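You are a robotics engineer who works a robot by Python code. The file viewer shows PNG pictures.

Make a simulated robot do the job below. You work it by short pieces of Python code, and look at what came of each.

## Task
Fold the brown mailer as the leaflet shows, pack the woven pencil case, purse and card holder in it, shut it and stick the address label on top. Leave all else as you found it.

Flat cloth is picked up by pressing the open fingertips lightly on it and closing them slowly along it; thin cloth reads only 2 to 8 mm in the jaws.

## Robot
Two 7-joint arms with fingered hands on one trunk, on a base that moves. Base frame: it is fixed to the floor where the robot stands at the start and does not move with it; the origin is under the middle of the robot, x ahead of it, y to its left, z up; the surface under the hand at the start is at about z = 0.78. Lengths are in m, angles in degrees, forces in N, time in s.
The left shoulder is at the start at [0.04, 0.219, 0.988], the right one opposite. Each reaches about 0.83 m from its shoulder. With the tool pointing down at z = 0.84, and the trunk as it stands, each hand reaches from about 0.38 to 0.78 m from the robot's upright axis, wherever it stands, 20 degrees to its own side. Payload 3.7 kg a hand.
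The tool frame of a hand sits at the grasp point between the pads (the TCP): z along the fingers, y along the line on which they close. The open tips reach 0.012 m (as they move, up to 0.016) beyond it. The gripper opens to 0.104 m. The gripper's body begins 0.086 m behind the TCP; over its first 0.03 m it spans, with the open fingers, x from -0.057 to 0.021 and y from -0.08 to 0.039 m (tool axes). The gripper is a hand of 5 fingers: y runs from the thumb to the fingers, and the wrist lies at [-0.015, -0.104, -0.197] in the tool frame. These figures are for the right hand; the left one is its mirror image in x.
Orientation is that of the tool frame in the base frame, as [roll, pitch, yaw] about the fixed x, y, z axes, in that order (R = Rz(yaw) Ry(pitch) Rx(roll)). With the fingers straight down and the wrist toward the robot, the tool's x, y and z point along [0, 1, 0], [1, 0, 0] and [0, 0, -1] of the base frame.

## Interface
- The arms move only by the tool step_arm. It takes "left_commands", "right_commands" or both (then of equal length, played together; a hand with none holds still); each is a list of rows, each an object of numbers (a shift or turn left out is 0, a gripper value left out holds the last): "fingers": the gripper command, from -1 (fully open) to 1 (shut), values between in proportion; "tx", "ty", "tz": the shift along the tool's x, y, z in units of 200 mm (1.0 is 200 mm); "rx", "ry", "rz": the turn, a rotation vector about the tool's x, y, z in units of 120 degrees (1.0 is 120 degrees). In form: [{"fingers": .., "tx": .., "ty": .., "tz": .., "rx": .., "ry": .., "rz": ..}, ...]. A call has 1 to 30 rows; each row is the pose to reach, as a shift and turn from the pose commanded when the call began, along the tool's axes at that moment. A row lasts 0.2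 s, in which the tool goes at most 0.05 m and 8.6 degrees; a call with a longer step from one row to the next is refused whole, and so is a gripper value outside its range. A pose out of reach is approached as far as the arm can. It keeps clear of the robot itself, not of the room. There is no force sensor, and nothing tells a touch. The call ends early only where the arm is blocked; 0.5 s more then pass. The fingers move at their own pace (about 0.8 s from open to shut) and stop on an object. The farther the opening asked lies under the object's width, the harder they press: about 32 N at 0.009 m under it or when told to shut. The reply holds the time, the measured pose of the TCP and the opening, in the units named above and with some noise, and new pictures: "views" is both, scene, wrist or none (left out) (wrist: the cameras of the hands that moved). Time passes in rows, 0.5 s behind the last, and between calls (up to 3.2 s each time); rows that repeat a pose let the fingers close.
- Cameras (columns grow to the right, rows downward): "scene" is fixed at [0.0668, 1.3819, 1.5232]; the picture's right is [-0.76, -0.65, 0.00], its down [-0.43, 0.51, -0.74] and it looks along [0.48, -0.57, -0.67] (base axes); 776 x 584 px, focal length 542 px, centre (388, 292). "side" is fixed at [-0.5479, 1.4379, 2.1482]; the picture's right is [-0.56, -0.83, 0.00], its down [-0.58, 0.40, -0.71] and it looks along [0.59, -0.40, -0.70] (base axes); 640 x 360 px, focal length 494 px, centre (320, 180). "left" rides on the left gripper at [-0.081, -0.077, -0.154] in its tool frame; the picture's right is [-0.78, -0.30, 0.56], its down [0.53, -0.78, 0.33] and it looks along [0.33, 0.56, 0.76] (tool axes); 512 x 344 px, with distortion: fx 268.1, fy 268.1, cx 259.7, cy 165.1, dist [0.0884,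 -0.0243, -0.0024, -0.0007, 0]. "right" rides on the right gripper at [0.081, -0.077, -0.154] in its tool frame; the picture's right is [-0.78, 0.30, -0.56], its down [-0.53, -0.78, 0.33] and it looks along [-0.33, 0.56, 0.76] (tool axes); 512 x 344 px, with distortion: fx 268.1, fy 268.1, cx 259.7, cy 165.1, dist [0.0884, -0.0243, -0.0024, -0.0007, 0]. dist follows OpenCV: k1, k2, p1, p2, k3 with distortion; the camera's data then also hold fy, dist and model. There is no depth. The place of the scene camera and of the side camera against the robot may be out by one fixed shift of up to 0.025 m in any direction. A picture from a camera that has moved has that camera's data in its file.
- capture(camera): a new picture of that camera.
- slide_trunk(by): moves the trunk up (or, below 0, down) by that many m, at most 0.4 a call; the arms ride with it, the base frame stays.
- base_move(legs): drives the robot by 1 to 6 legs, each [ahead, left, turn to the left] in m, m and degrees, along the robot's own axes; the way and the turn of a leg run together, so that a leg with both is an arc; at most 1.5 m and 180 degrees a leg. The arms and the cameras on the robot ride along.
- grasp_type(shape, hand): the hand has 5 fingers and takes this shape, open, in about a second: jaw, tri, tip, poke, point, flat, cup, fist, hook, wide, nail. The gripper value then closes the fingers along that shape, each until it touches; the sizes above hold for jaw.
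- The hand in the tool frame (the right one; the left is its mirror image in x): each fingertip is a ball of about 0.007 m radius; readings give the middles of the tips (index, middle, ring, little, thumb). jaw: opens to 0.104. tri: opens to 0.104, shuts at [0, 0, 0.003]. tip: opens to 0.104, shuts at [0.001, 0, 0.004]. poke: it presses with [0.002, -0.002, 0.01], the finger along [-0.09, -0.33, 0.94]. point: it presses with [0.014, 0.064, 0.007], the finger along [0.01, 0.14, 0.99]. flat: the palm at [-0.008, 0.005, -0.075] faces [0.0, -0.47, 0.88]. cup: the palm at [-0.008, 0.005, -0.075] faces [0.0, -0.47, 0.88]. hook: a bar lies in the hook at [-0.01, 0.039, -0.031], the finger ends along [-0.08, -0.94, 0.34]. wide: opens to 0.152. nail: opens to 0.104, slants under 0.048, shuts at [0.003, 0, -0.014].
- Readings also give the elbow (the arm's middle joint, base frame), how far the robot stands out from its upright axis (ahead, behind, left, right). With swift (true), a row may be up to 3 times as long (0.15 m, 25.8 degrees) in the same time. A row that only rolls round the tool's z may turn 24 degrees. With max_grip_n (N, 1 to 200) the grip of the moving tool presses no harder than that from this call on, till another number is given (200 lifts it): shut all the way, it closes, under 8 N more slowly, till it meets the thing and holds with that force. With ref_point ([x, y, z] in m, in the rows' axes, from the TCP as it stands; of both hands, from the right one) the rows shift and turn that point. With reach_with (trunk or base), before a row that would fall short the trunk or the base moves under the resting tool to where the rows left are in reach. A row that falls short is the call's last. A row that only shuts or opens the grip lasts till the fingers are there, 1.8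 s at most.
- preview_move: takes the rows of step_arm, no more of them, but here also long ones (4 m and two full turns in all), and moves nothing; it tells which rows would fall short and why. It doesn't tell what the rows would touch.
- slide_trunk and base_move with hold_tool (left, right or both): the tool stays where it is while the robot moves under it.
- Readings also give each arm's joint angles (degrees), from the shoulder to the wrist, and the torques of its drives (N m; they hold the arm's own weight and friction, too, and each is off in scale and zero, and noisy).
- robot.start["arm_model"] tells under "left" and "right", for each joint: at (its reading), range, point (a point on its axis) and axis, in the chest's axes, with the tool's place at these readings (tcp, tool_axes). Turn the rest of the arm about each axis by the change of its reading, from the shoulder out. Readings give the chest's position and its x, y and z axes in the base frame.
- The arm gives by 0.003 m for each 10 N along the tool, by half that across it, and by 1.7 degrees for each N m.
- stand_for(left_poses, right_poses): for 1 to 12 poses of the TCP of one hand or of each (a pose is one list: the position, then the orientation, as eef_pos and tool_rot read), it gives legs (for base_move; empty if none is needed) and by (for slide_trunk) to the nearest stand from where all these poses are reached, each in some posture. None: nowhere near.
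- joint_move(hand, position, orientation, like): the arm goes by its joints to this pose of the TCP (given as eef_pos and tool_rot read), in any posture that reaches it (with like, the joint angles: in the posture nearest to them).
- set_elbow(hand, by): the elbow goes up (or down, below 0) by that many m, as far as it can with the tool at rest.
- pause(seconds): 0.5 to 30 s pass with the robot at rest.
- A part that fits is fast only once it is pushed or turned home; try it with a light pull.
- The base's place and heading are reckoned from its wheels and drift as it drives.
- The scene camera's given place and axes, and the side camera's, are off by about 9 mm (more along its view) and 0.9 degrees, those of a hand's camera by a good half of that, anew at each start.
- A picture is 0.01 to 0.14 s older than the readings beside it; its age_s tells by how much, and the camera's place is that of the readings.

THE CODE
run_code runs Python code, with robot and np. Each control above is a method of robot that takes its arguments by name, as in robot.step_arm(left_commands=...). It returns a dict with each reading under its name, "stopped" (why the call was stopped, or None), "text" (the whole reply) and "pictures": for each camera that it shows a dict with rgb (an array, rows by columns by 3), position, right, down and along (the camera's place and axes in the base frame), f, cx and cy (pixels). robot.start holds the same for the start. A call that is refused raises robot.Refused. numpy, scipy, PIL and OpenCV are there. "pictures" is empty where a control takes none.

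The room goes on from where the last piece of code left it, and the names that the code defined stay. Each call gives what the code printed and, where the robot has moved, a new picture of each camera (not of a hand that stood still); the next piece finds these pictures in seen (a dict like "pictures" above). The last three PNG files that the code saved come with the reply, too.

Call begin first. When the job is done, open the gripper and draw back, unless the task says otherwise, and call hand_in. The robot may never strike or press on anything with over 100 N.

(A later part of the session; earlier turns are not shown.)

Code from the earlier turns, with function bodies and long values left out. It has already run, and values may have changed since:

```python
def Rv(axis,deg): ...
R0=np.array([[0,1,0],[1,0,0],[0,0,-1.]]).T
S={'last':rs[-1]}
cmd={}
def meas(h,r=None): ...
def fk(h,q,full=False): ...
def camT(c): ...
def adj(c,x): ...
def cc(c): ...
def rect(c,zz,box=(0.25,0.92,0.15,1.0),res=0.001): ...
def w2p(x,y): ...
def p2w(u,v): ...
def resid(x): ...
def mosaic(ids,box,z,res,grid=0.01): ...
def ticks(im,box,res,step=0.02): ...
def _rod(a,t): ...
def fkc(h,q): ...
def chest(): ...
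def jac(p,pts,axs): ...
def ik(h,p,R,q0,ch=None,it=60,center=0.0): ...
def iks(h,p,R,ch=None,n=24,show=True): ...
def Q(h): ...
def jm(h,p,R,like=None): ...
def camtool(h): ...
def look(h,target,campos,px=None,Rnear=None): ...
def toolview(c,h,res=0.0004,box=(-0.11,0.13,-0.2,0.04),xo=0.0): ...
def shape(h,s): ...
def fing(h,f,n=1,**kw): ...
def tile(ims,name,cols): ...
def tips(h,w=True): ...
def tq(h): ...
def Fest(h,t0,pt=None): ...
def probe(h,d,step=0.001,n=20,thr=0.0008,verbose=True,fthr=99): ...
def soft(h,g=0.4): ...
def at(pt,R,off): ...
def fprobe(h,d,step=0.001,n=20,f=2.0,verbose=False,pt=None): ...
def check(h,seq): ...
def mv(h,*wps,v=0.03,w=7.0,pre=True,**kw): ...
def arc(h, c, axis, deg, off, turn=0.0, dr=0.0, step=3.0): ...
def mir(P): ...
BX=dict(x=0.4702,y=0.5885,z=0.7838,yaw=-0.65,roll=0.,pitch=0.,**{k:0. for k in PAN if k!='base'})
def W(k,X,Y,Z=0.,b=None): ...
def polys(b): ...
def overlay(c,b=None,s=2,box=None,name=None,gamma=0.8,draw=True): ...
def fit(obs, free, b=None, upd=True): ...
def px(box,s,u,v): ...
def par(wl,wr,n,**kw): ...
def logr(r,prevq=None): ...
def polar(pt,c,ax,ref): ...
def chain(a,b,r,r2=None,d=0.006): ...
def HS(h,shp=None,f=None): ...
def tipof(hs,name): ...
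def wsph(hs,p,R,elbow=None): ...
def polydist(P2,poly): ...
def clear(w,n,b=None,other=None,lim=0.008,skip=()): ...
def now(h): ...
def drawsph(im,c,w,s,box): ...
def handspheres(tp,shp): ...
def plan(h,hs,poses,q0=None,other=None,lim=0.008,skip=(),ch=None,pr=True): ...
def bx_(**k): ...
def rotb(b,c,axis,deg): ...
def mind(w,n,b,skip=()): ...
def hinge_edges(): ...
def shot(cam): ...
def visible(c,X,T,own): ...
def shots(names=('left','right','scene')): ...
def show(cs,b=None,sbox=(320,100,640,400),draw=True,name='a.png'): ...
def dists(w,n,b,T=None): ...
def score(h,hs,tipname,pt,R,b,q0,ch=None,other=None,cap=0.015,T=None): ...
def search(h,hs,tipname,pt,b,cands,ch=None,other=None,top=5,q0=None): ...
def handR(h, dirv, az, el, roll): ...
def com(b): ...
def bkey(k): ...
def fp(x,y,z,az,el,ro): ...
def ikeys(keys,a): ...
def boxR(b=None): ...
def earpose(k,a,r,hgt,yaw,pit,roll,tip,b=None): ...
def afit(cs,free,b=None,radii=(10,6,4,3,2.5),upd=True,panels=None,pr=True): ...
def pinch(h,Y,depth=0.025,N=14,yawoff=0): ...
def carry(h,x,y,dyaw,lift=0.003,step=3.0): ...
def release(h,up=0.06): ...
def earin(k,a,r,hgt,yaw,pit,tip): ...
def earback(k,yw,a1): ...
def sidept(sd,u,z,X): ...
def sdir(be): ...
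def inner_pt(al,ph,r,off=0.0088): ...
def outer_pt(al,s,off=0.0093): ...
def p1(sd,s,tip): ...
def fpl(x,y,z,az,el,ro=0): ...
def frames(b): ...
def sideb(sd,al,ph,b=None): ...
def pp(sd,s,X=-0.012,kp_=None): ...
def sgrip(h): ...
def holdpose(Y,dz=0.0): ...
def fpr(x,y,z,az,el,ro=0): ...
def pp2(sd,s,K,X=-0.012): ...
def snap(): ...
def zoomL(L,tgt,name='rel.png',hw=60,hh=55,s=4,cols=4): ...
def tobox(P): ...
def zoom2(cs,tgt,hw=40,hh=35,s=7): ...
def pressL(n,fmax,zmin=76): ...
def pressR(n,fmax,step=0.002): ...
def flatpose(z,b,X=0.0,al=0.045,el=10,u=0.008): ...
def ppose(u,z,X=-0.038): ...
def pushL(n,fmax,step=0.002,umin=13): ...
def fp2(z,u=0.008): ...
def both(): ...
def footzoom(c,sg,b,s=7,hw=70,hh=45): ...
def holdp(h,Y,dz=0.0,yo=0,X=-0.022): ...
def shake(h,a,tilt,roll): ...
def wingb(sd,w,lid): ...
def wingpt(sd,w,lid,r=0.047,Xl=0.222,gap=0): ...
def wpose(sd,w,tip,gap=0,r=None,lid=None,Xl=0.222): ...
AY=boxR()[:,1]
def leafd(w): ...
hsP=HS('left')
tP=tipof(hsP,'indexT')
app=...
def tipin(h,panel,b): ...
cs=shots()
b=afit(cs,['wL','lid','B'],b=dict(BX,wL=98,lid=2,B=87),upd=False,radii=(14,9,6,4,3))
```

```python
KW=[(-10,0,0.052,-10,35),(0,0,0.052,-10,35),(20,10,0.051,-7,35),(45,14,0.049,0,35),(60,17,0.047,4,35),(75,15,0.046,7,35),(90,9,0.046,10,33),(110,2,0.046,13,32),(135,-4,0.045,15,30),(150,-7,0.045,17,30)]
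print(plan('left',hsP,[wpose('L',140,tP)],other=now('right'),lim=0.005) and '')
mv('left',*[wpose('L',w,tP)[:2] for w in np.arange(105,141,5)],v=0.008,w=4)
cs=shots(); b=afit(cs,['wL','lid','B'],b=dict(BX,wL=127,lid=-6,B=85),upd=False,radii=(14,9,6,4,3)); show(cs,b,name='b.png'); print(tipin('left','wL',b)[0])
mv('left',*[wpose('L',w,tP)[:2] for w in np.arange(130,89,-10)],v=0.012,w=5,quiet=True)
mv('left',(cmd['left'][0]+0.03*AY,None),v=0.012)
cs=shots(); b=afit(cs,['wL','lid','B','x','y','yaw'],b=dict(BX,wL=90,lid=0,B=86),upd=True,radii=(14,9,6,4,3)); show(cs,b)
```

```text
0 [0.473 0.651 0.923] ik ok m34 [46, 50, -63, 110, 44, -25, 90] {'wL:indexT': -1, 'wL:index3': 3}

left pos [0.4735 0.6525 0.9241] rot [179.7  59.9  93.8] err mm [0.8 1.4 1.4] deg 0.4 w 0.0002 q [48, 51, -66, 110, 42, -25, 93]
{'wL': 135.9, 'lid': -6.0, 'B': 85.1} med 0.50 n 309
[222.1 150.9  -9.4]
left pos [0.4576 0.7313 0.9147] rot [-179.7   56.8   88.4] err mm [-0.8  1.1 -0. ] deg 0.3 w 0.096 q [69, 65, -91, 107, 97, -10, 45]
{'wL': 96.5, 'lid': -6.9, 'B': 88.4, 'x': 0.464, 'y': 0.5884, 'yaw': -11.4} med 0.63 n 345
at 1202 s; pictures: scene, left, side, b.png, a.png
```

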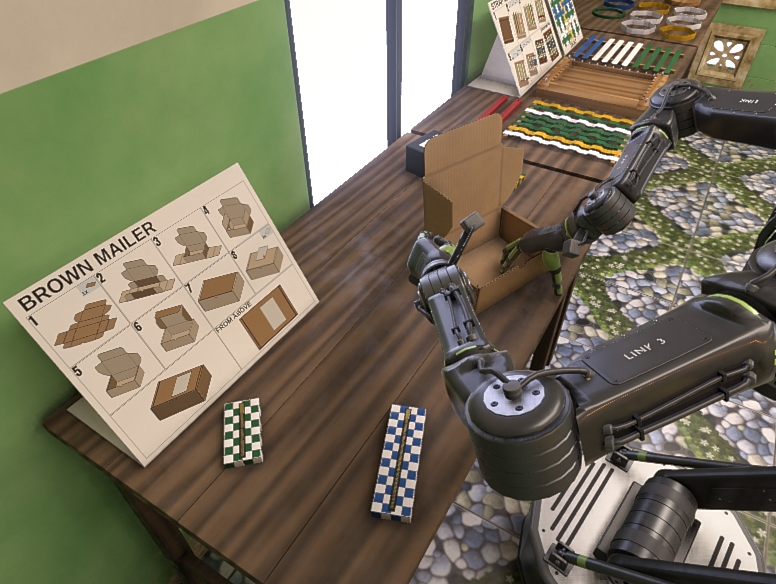

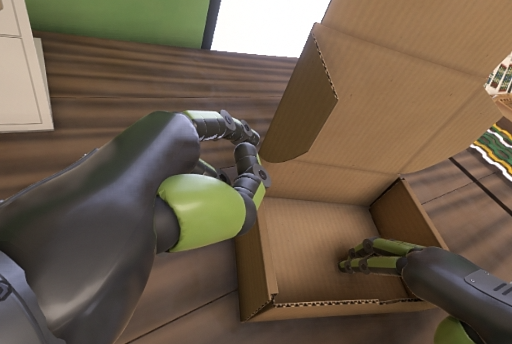

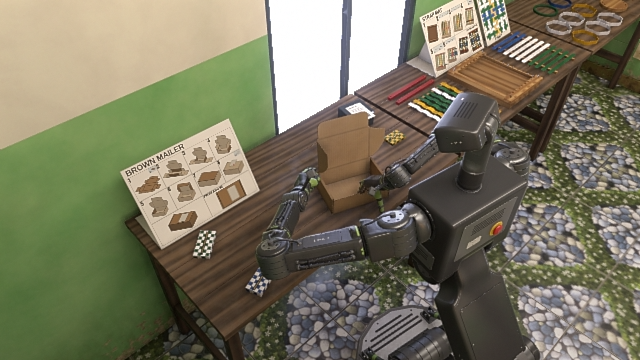

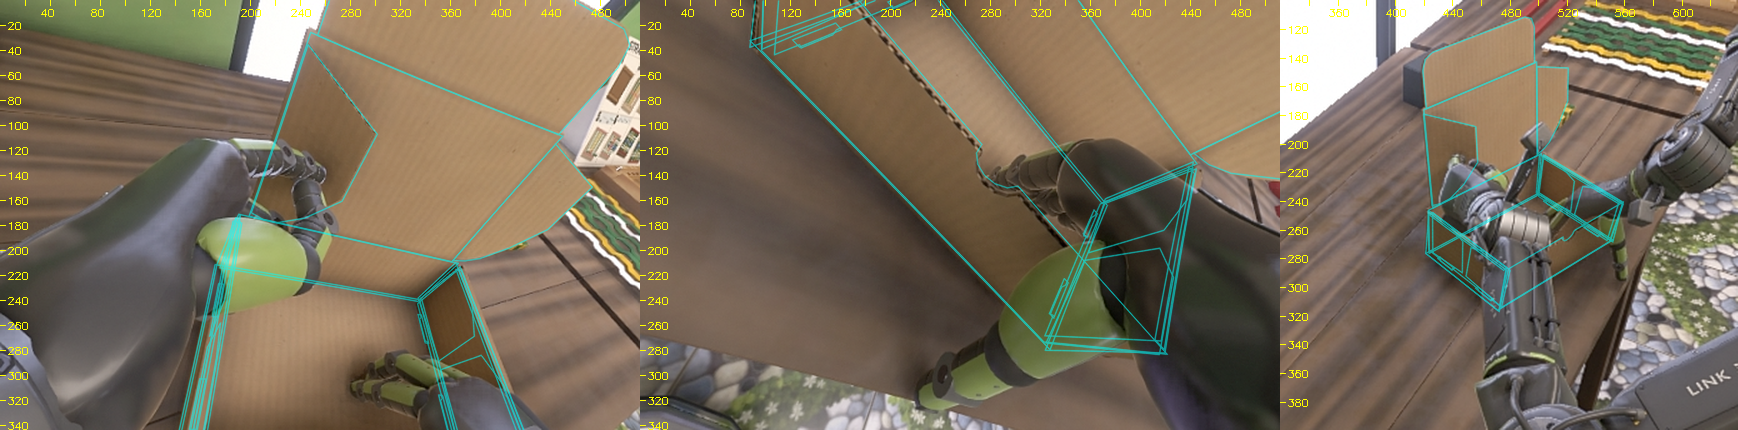

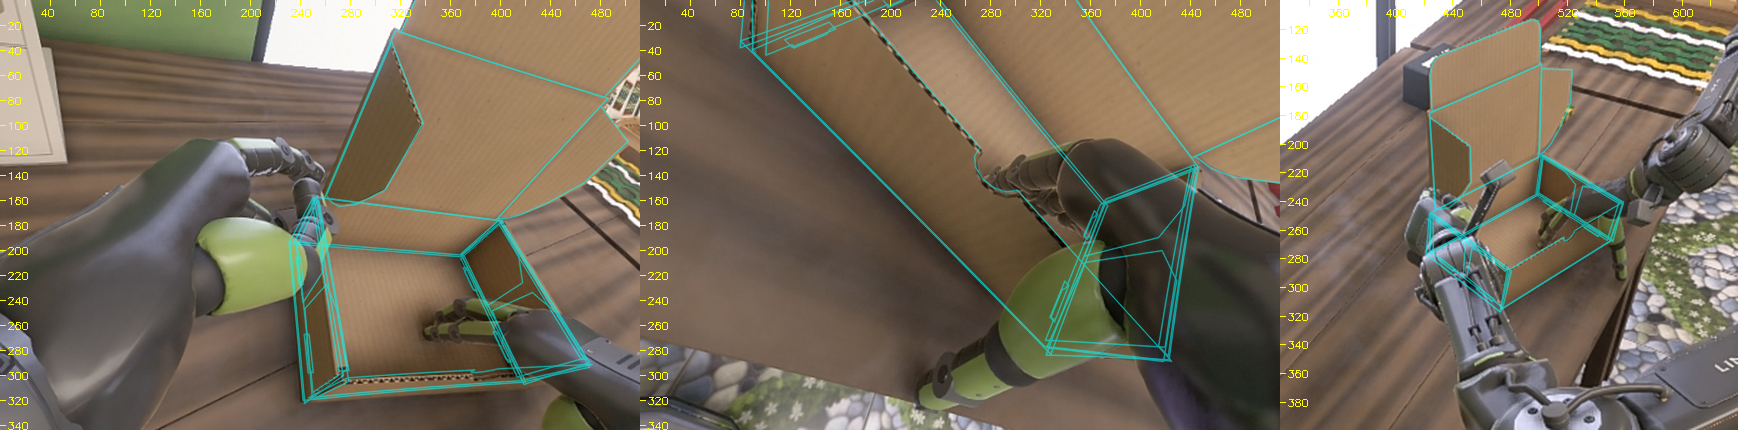

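```python
BX.update(B=86.5,lid=-4.5)
pm,Rm=meas('right'); mv('right',(pm+[0,0,0.004],Rm),v=0.004,w=1.5,quiet=True); mv('right',(pm+[0,0,0.11],Rm),v=0.025,quiet=True)
mv('right',([0.38,0.36,0.98],Rv('z',40)@R0),v=0.035,quiet=True); shape('right','point')
mv('left',([0.38,0.76,0.97],Rv('z',-40)@R0),v=0.03,quiet=True); shape('left','jaw')
cs=shots(); afit(cs,['x','y','yaw','B','lid','wL'],radii=(6,4,3,2.5)); AX=boxR()[:,0]; AY=boxR()[:,1]; Rb,tb_=frames(BX)['base']
plan('left',HS('left','jaw',-1),[holdp('left',0.035,0.1,-15),holdp('left',0.035,0,-15)],skip=('base','table'),lim=0.012)
p,R=holdp('left',0.035,0.10,-15); mv('left',(p,R,-1.0),v=0.03,quiet=True)
p,R=holdp('left',0.035,0.008,-15); mv('left',(p,R),v=0.02,quiet=True); soft('left'); mv('left',(p,R),quiet=True)
fprobe('left',[0,0,-1],0.0015,16,15,pt=1)
cs=shots(); afit(cs,['x','y','yaw','B','lid'],radii=(8,5,3,2.5)); AX=boxR()[:,0]; AY=boxR()[:,1]; Rb,tb_=frames(BX)['base']; show(cs,BX)
l0=BX['B']+BX['lid']-84.7; print('lid offset',l0); BX.update(lid=BX['B']+BX['lid']-84.7,B=84.7)
hsP=HS('right'); tP=tipof(hsP,'indexT')
app=[(wpose('R',0,tP,0.010,0.10,lid=l0)[0]-0.05*AX+[0,0,0.02],wpose('R',0,tP)[1],BX),(*wpose('R',0,tP,0.010,0.09,lid=l0)[:2],BX),(*wpose('R',0,tP,0.006,lid=l0)[:2],BX)]
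ws=plan('right',hsP,[cmd['right']]+app+[wpose('R',w,tP) for w in (20,45,75,110,140)],other=now('left'),lim=0.006)
```

```text
{'x': 0.4638, 'y': 0.5872, 'yaw': -11.4, 'B': 83.7, 'lid': -0.9, 'wL': 99.2} med 0.47 n 418
0 [0.392 0.641 0.9  ] ik ok m24 [79, 37, -89, 120, 50, -72, 63] {}
1 [0.392 0.641 0.8  ] ik ok m31 [60, 35, -86, 113, 34, -68, 59] {}
left touch [0.1, -0.0, -1.1, 1.5, 3.0, 5.3, 9.7, 11.6, 13.4, 13.3, 16.8] F [-4.6  3.9 16.8]
{'x': 0.465, 'y': 0.5863, 'yaw': -12.0, 'B': 83.8, 'lid': -0.8} med 0.51 n 329
lid offset -1.620913860489594
0 [0.38 0.36 0.98] ik ok m20 [85, 74, -82, 124, 84, -57, 11] {}
1 [0.419 0.367 0.939] ik ok m32 [44, 79, -63, 112, 115, -18, 23] {}
2 [0.47  0.367 0.919] ik ok m45 [35, 66, -46, 99, 107, -29, 24] {}
3 [0.474 0.405 0.919] ik ok m42 [37, 62, -48, 102, 93, -28, 37] {'wR:indexT': 5, 'wR:index2': 5, 'wR:index3': 5}
4 [0.436 0.417 0.921] ik ok m30 [33, 68, -50, 114, 74, -22, 60] {'wR:indexT': -1, 'wR:index2': 5, 'wR:index3': 1}
5 [0.415 0.44  0.916] ik ok m20 [19, 63, -39, 124, 40, -30, 89] {'wR:indexT': -1, 'wR:index3': 2}
6 [0.406 0.47  0.913] ik ok m14 [10, 50, -29, 130, 24, -45, 95] {'wR:indexT': -1, 'wR:index3': 3}
7 [0.426 0.501 0.924] ik ok m15 [9, 34, -27, 129, 15, -55, 93] {'wR:indexT': -1, 'wR:index3': 4}
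8 [0.451 0.521 0.926] ik ok m19 [10, 24, -26, 125, 10, -57, 90] {'wR:indexT': -1, 'wR:index3': 3}
at 1225 s; pictures: scene, right, left, side, a.png
```

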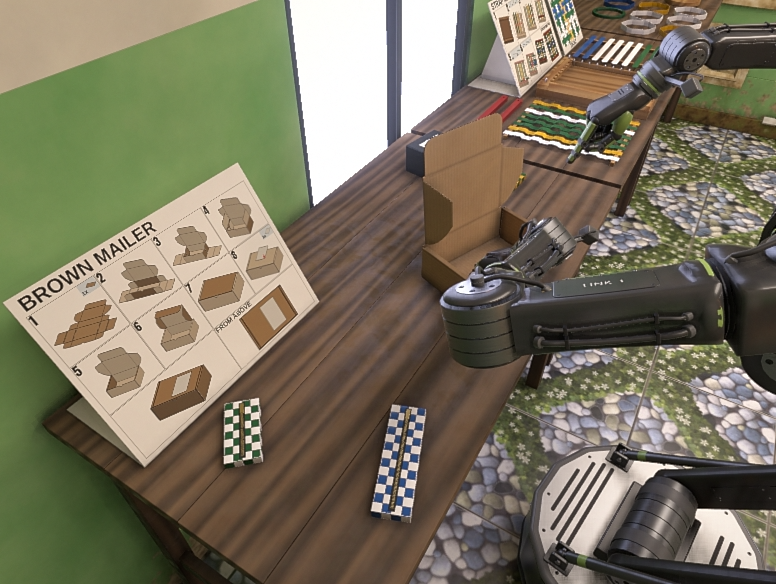

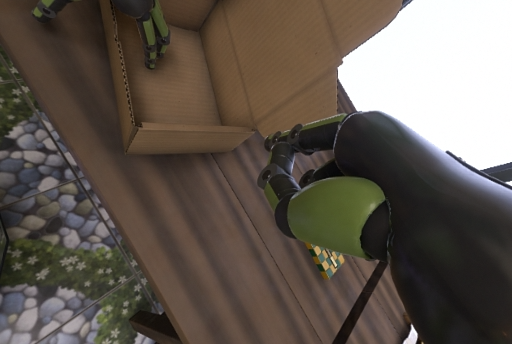

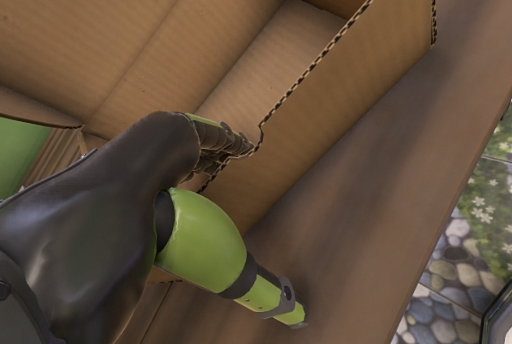

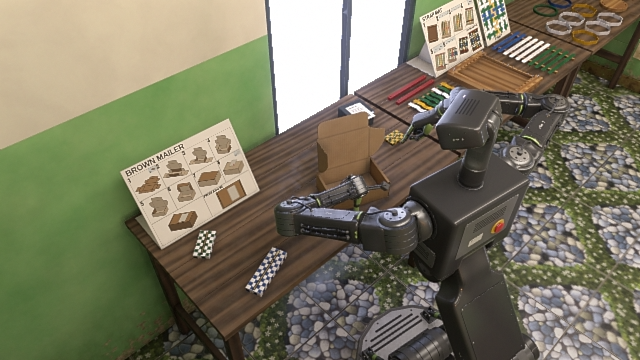

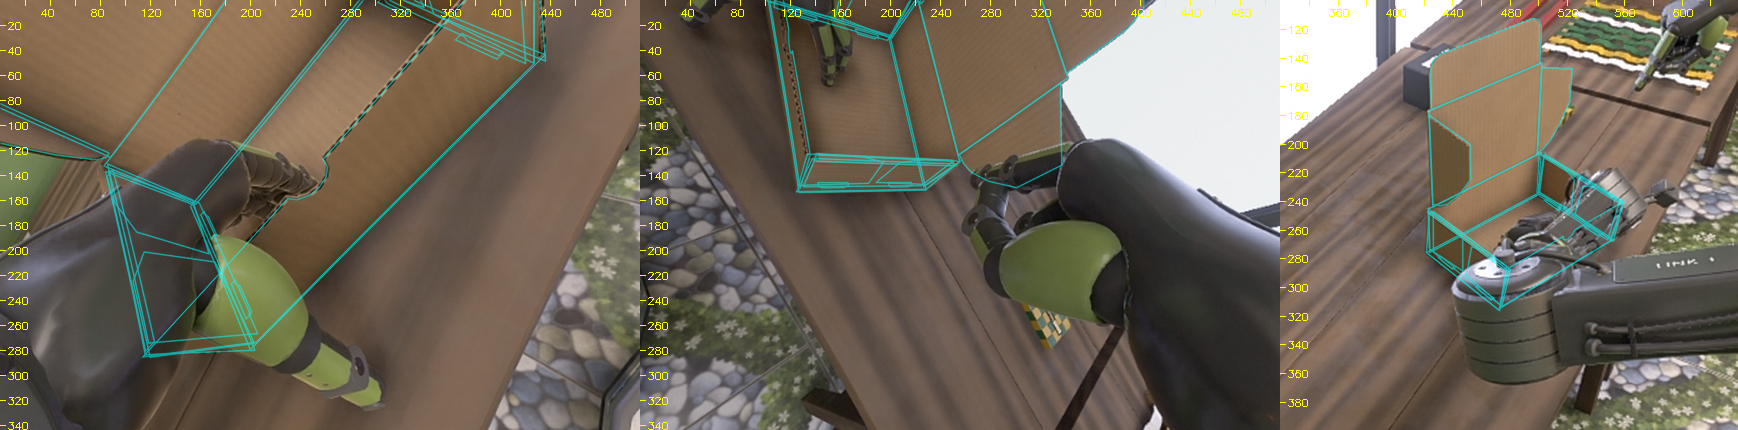

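```python
KW=[(-10,-2,0.052,-10,35),(0,-2,0.052,-10,35),(20,10,0.051,-10,35),(45,15,0.049,-8,35),(60,17,0.047,-6,35),(75,15,0.046,-4,35),(90,9,0.046,-2,33),(110,2,0.046,0,32),(135,-4,0.045,2,30),(150,-7,0.045,3,30)]
ws=plan('right',hsP,[wpose('R',w,tP) for w in (20,45,75,110,140)],other=now('left'),lim=0.004)
mv('right',app[0][:2],v=0.025,w=7); print(S['last']['right_elbow'])
mv('right',app[1][:2],app[2][:2],v=0.015)
cs=shots(); show(cs,BX,name='b.png')
mv('right',*[wpose('R',w,tP)[:2] for w in np.arange(0,76,5)],v=0.008,w=4)
cs=shots(); b=afit(cs,['wR','lid','B'],b=dict(BX,wR=64,lid=7,B=93),upd=False,radii=(14,9,6,4,3)); show(cs,b); print(tipin('right','wR',b)[0])
```

```text
0 [0.436 0.414 0.921] ik ok m33 [60, 71, -83, 111, 92, -12, 47] {'wR:indexT': -1, 'wR:index3': 1}
1 [0.414 0.432 0.916] ik ok m26 [50, 72, -74, 118, 58, -14, 79] {'wR:indexT': -1, 'wR:index3': 3}
2 [0.405 0.459 0.913] ik ok m20 [32, 66, -55, 124, 36, -25, 96] {'wR:indexT': -1, 'wR:index3': 3}
3 [0.423 0.488 0.924] ik ok m20 [25, 56, -44, 124, 31, -34, 97] {'wR:indexT': -1, 'wR:index3': 3}
4 [0.448 0.507 0.926] ik ok m24 [23, 46, -39, 120, 30, -39, 93] {'wR:indexT': -1, 'wR:index3': 3}
right pos [0.4201 0.3678 0.9387] rot [179.9 -55.1  88.1] err mm [ 1.   0.3 -0.2] deg 0.1 w 0.0 q [72, 80, -94, 112, 128, -14, 13]
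[0.066, 0.0685, 1.141]
right pos [0.4738 0.4041 0.9207] rot [179.9 -55.1  88.1] err mm [-0.3 -0.7  1.3] deg 0.1 w 0.0 q [76, 67, -99, 102, 127, -10, 16]
right pos [0.4041 0.4567 0.9138] rot [179.9 -55.3  81.9] err mm [-0.9 -2.   0.4] deg 0.3 w 0.096 q [107, 61, -145, 124, 145, 24, 9]
{'wR': 65.4, 'lid': 7.3, 'B': 91.0} med 0.71 n 345
[ 222.  -144.    -9.6]
at 1235 s; pictures: scene, right, side, b.png, a.png
```

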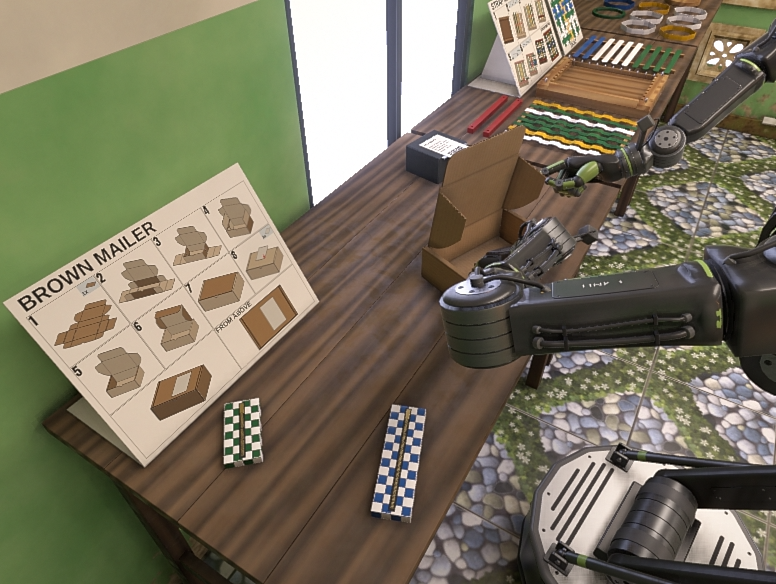

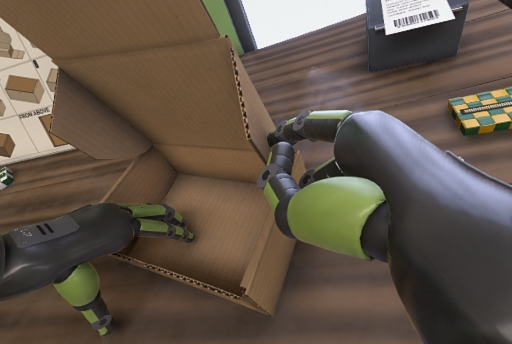

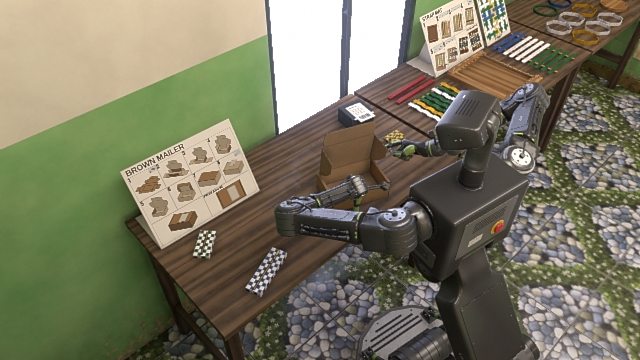

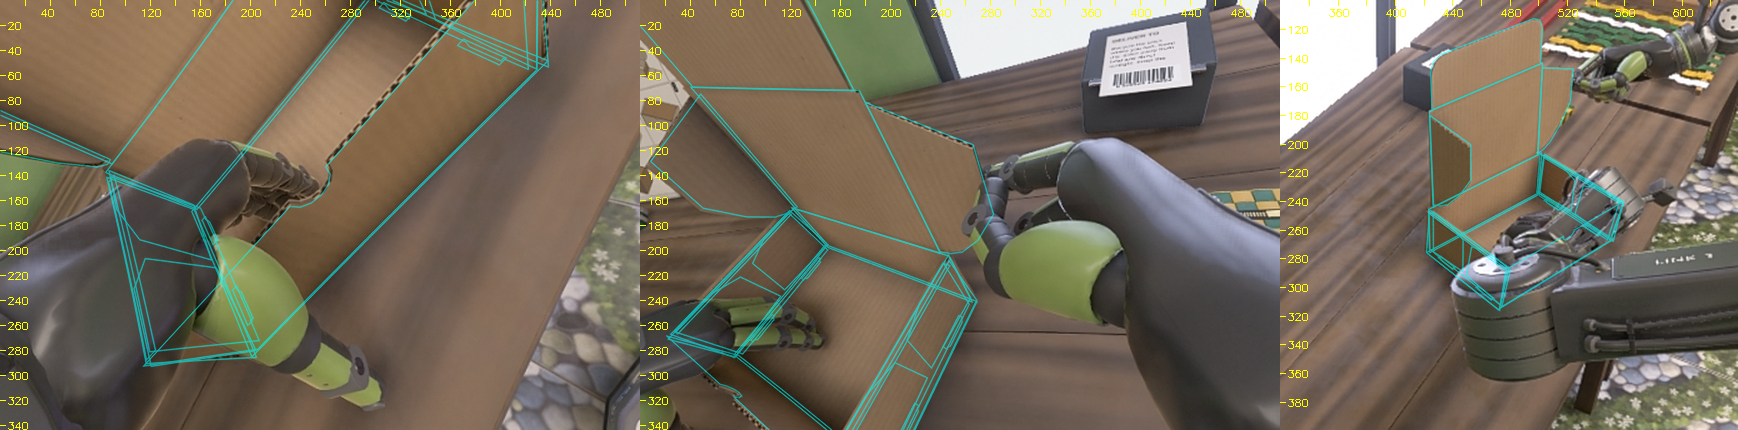

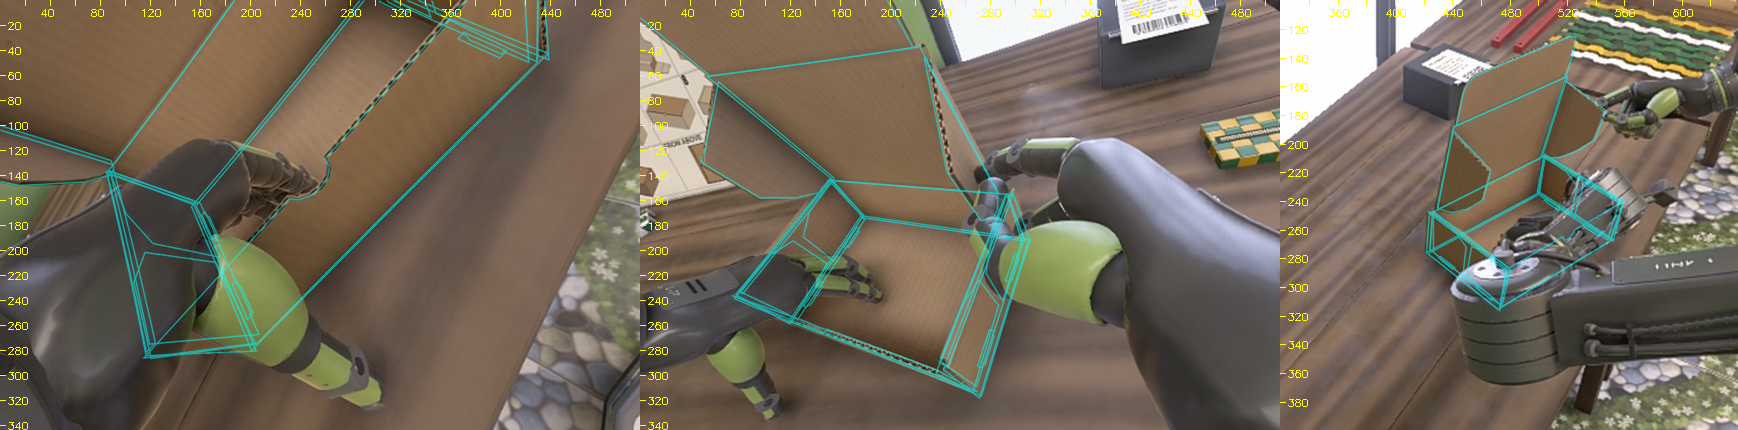

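```python
mv('right',*[wpose('R',w,tP)[:2] for w in np.arange(80,136,5)],v=0.008,w=4)
cs=shots(); b=afit(cs,['wR','lid','B'],b=dict(BX,wR=130,lid=-6,B=85),upd=False,radii=(14,9,6,4,3)); show(cs,b,name='b.png'); print(tipin('right','wR',b)[0])
mv('right',*[wpose('R',w,tP)[:2] for w in np.arange(125,84,-10)],v=0.012,w=5,quiet=True)
mv('right',(cmd['right'][0]-0.03*AY,None),v=0.012)
cs=shots(); b=afit(cs,['wR','wL','lid','B','x','y','yaw'],b=dict(BX,wR=92,lid=-3,B=85),upd=True,radii=(12,8,6,4,3)); show(cs,b)
```

```text
right pos [0.4423 0.5022 0.9282] rot [-179.9  -60.1   75.8] err mm [-1.1 -2.3  2.3] deg 0.1 w 0.096 q [102, 50, -138, 122, 154, 36, 12]
{'wR': 146.9, 'lid': -11.1, 'B': 91.9} med 0.78 n 243
[ 228.2 -136.3  -12.2]
right pos [0.4031 0.4385 0.9178] rot [-179.8  -56.5   80.4] err mm [0.8 0.5 1.2] deg 0.2 w 0.096 q [104, 67, -140, 124, 144, 20, 7]
{'wR': 89.4, 'wL': 98.7, 'lid': -1.4, 'B': 88.6, 'x': 0.4714, 'y': 0.5848, 'yaw': -9.4} med 0.30 n 383
at 1241 s; pictures: scene, right, left, side, b.png, a.png
```

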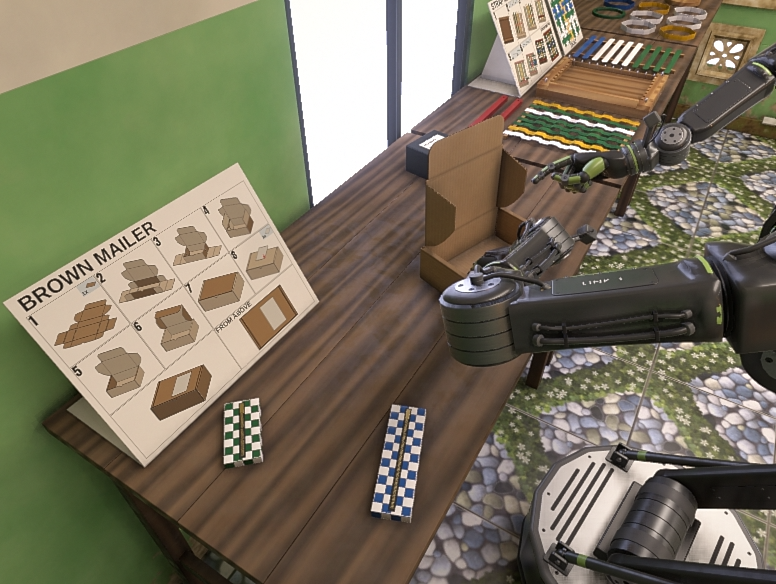

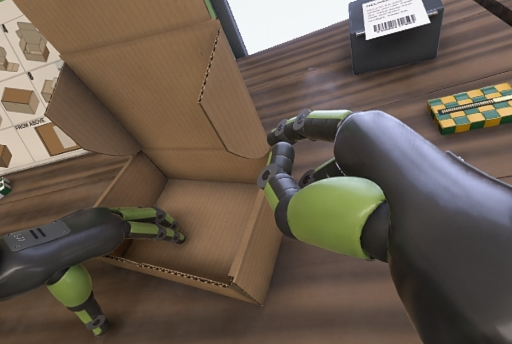

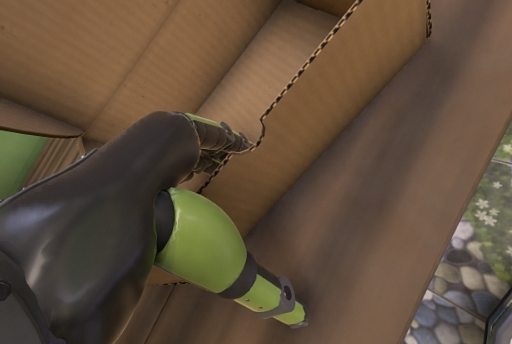

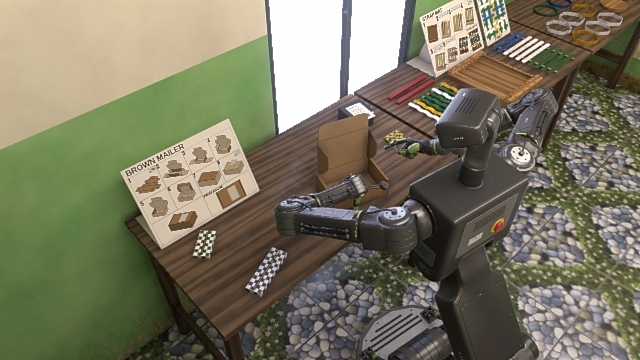

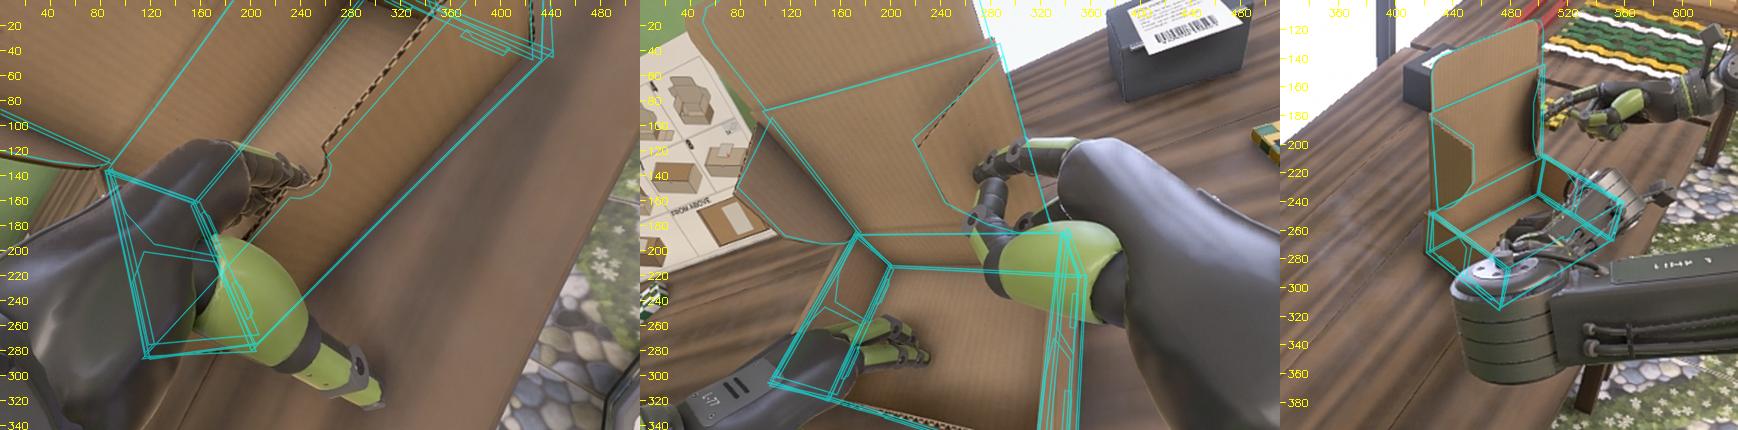

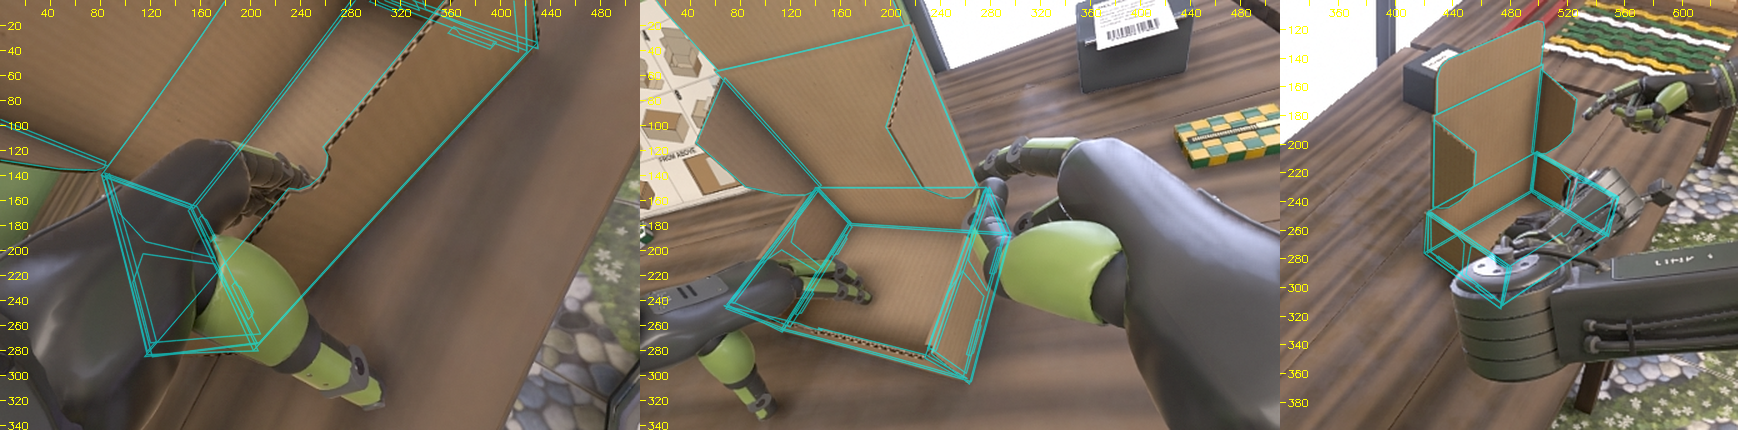

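```python
AX=boxR()[:,0]; AY=boxR()[:,1]; Rb,tb_=frames(BX)['base']; BX.update(B=84.7,lid=2.5)
mv('right',wpose('R',90,tP,gap=0.004,lid=3)[:2],v=0.012,quiet=True)
mv('right',*[wpose('R',w,tP,lid=np.interp(w,[90,135],[3,-3]))[:2] for w in np.arange(95,137,5.25)],v=0.008,w=4)
cs=shots(); b=afit(cs,['wR','lid','B','x','y','yaw'],b=dict(BX,wR=131,lid=-4,B=85),upd=False,radii=(10,6,4,3)); show(cs,b,name='b.png'); print(tipin('right','wR',b)[0])
mv('right',*[wpose('R',w,tP,lid=0)[:2] for w in np.arange(125,84,-10)],v=0.012,w=5,quiet=True)
mv('right',(cmd['right'][0]-0.03*AY,None),v=0.012)
cs=shots(); b=afit(cs,['wR','wL','lid','B','x','y','yaw'],b=dict(BX,wR=93,lid=0,B=86),upd=True,radii=(12,8,6,4,3)); show(cs,b)
```

```text
right pos [0.4489 0.4982 0.9271] rot [179.5 -59.8  78.9] err mm [-0.9 -2.1  1.6] deg 0.4 w 0.0001 q [99, 52, -134, 118, 151, 29, 11]
{'wR': 135.2, 'lid': -5.5, 'B': 87.2, 'x': 0.4712, 'y': 0.5859, 'yaw': -9.0} med 0.47 n 328
[ 226.5 -140.1  -12.2]
right pos [0.4306 0.4307 0.9265] rot [179.7 -56.2  83.4] err mm [ 1.2 -0.9  1.2] deg 0.2 w 0.0959 q [102, 66, -134, 118, 142, 11, 10]
{'wR': 94.6, 'wL': 99.4, 'lid': -2.3, 'B': 86.6, 'x': 0.4707, 'y': 0.5867, 'yaw': -9.4} med 0.48 n 379
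at 1247 s; pictures: scene, right, side, b.png, a.png
```

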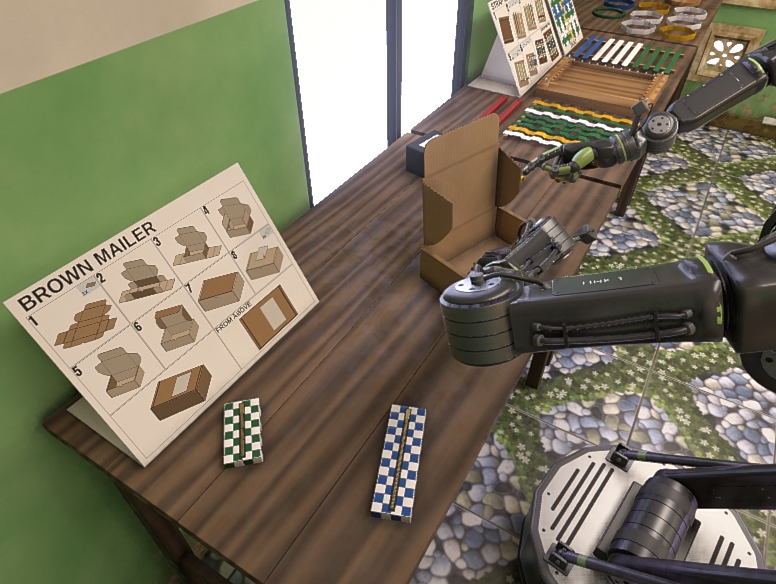

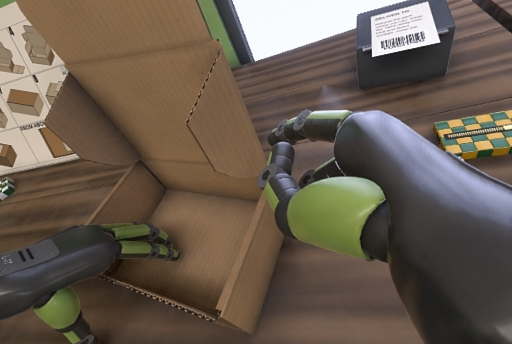

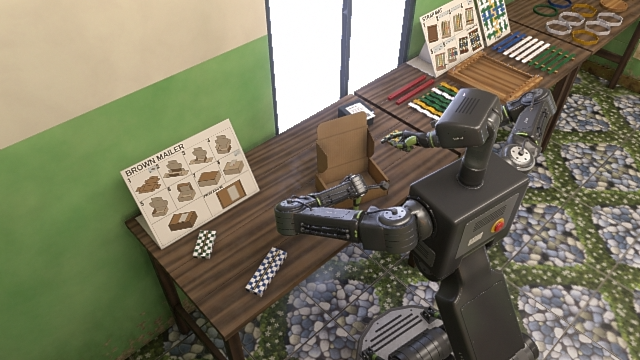

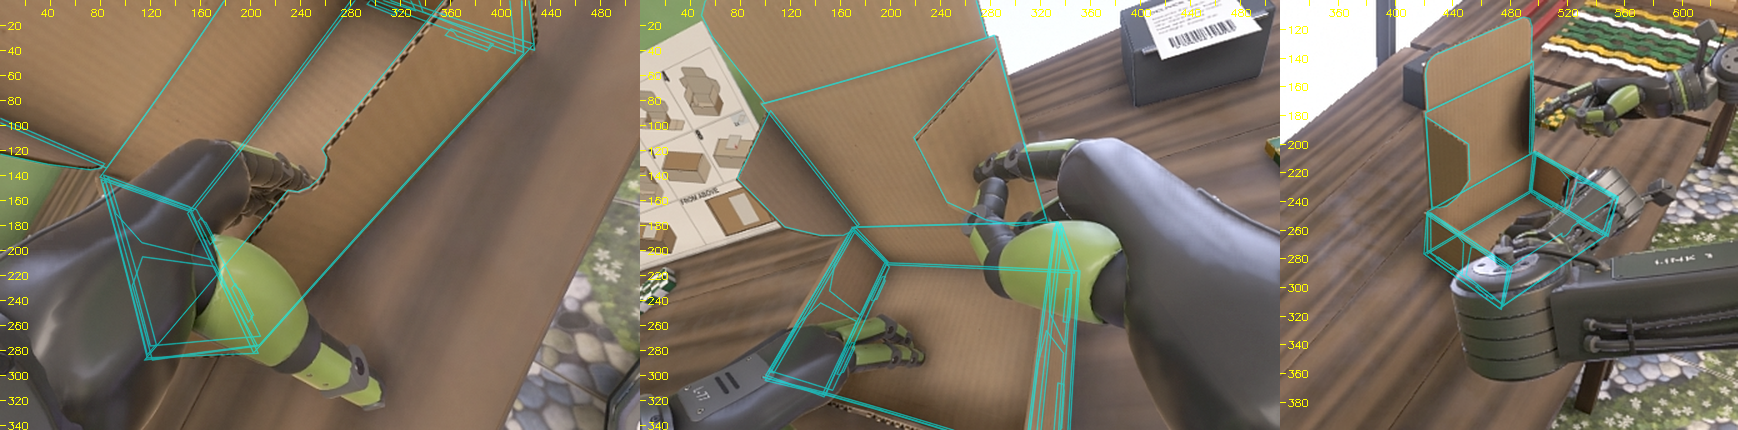

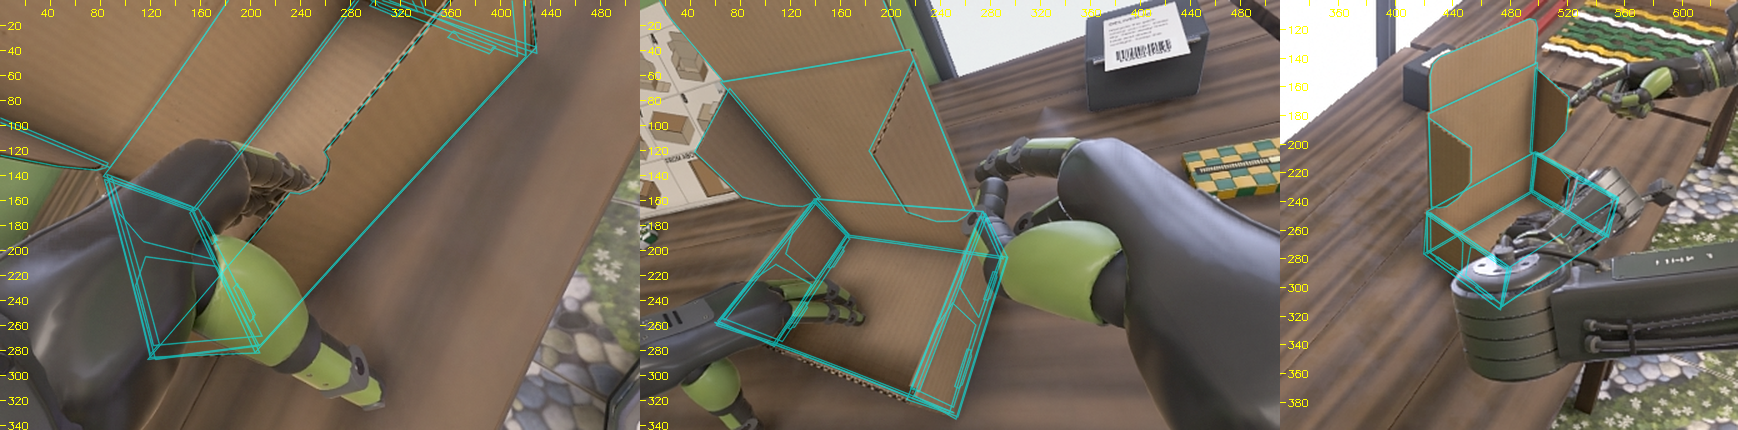

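```python
AX=boxR()[:,0]; AY=boxR()[:,1]; Rb,tb_=frames(BX)['base']; BX.update(B=85.5,lid=-1.2)
mv('right',(cmd['right'][0]-0.03*AY-0.03*AX+[0,0,0.04],None),v=0.03,quiet=True)
jm('right',np.array([0.40,0.38,1.02]),Rv('z',30)@R0,like=[85,60,-85,115,80,-60,20]); shape('right','jaw')
KT=[(0,8,1),(20,32,1),(45,55,1),(70,72,1),(88,80,1),(92,80,0.3),(115,80,0.3)]
def tpose(t,Y=-0.03,r=0.045,lid=None,f=None,dl=0):
    _,pit,f_=ikeys(KT,t); f=f_ if f is None else f; b=dict(BX,tuck=t,lid=BX['lid']+dl)
    R=boxR()@Rv('y',-(pit+b['B']+b['lid']-90))@R0
    if f>=0.95: return at(W('tuck',0.2925+r,Y,-0.00175,b),R,[0,0,0.0035]),R,f,b
    hs=HS('right','jaw',f); tp=(tipof(hs,'indexT')+tipof(hs,'middleT'))/2; tp[0]=0
    return at(W('tuck',0.2925+r,Y,-0.0095,b),R,tp),R,f,b
for Yh,Xh,yo in [(0.05,-0.035,-70),(0.05,-0.03,-85)]:
    wh=plan('left',HS('left','jaw',-1),[holdp('left',Yh,0.1,yo,Xh),holdp('left',Yh,0,yo,Xh)],skip=('base','table'),lim=0.015)[-1]
q=None
for t in (0,20,45,70,88,92,106):
    p,R,f,b=tpose(t); print(t,end=' '); plan('right',HS('right','jaw',f),[(p,R,b)],other=wh,q0=q,lim=0.002); q=S['qplan']
```

```text
right pos [0.3997 0.3803 1.0207] rot [179.9   0.1 119.9] err mm [0. 0. 0.] deg 0.0 w 0.0959 q [92, 68, -80, 123, 80, -66, 28]
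0 [0.422 0.697 0.9  ] ik ok m43 [78, 45, -85, 101, 96, -58, -28] {}
1 [0.422 0.697 0.8  ] ik ok m50 [62, 42, -79, 94, 86, -55, -34] {'F:index1': 7, 'F:index2': 12, 'F:thumb2': 13, 'F:indexT': 14, 'F:index3': 14, 'F:thumb1': 6, 'F:palm': 11, 'eFL:thumb1': 5, 'eFL:thumb2': 11, 'oL:thumb1': 3, 'oL:thumb2': 8, 'sL:thumb1': 5, 'sL:thumb2': 11, 'iL:thumb1': 10, 'iL:little1': 15}
0 [0.442 0.7   0.9  ] ik ok m47 [76, 40, -80, 89, 104, -68, -50] {}
1 [0.442 0.7   0.8  ] ik ok m50 [61, 36, -75, 82, 95, -65, -57] {'eFL:thumb1': 13, 'oL:thumb1': 10, 'sL:thumb1': 11}
0 0 [0.562 0.541 1.049] ik ok m34 [103, 18, -94, 82, 64, -81, 75] {'tuck:middle3': -3, 'tuck:ringT': -5, 'tuck:middleT': -7, 'tuck:little2': 1, 'tuck:indexT': -5, 'tuck:thumb3': -7, 'tuck:little3': -3, 'tuck:index3': -2, 'tuck:thumbT': -8, 'tuck:littleT': -5, 'tuck:ring3': -1}
20 0 [0.546 0.544 1.047] ik ok m28 [100, 21, -98, 104, 35, -87, 96] {'tuck:middle3': -3, 'tuck:ringT': -5, 'tuck:middleT': -7, 'tuck:little2': 0, 'tuck:indexT': -5, 'tuck:thumb3': -7, 'tuck:little3': -5, 'tuck:index3': -2, 'tuck:thumbT': -8, 'tuck:littleT': -6, 'tuck:ring3': -1}
45 0 [0.527 0.547 1.037] ik ok m16 [70, 21, -83, 113, -14, -99, 84] {'tuck:middle3': -3, 'tuck:ringT': -5, 'tuck:middleT': -7, 'tuck:little2': 1, 'tuck:indexT': -5, 'tuck:thumb3': -7, 'tuck:little3': -4, 'tuck:index3': -2, 'tuck:thumbT': -8, 'tuck:littleT': -5, 'tuck:ring3': -1}
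70 0 [0.515 0.549 1.021] ik ok m34 [36, 14, -62, 110, -58, -77, 71] {'tuck:middle3': -2, 'tuck:ringT': -4, 'tuck:middleT': -7, 'tuck:thumb2': 1, 'tuck:indexT': -5, 'tuck:thumb3': -8, 'tuck:little3': -1, 'tuck:index3': -1, 'tuck:thumbT': -7, 'tuck:littleT': -3, 'tuck:ring3': 0}
88 0 [0.511 0.55  1.007] ik ok m36 [28, 13, -58, 105, -75, -68, 79] {'tuck:middle3': -2, 'tuck:ringT': -4, 'tuck:middleT': -7, 'tuck:thumb2': -3, 'tuck:indexT': -5, 'tuck:thumb3': -8, 'tuck:index3': -1, 'tuck:thumbT': -7, 'tuck:littleT': 0, 'tuck:ring3': 1}
92 0 [0.504 0.551 0.989] ik ok m35 [24, 12, -57, 104, -79, -66, 81] {'tuck:indexT': 0, 'tuck:ringT': 1, 'tuck:middleT': -2}
106 0 [0.503 0.551 0.978] ik ok m34 [23, 11, -56, 102, -81, -65, 83] {'tuck:indexT': -1, 'tuck:ringT': 2, 'tuck:middleT': -1}
at 1252 s; pictures: scene, right, side
```

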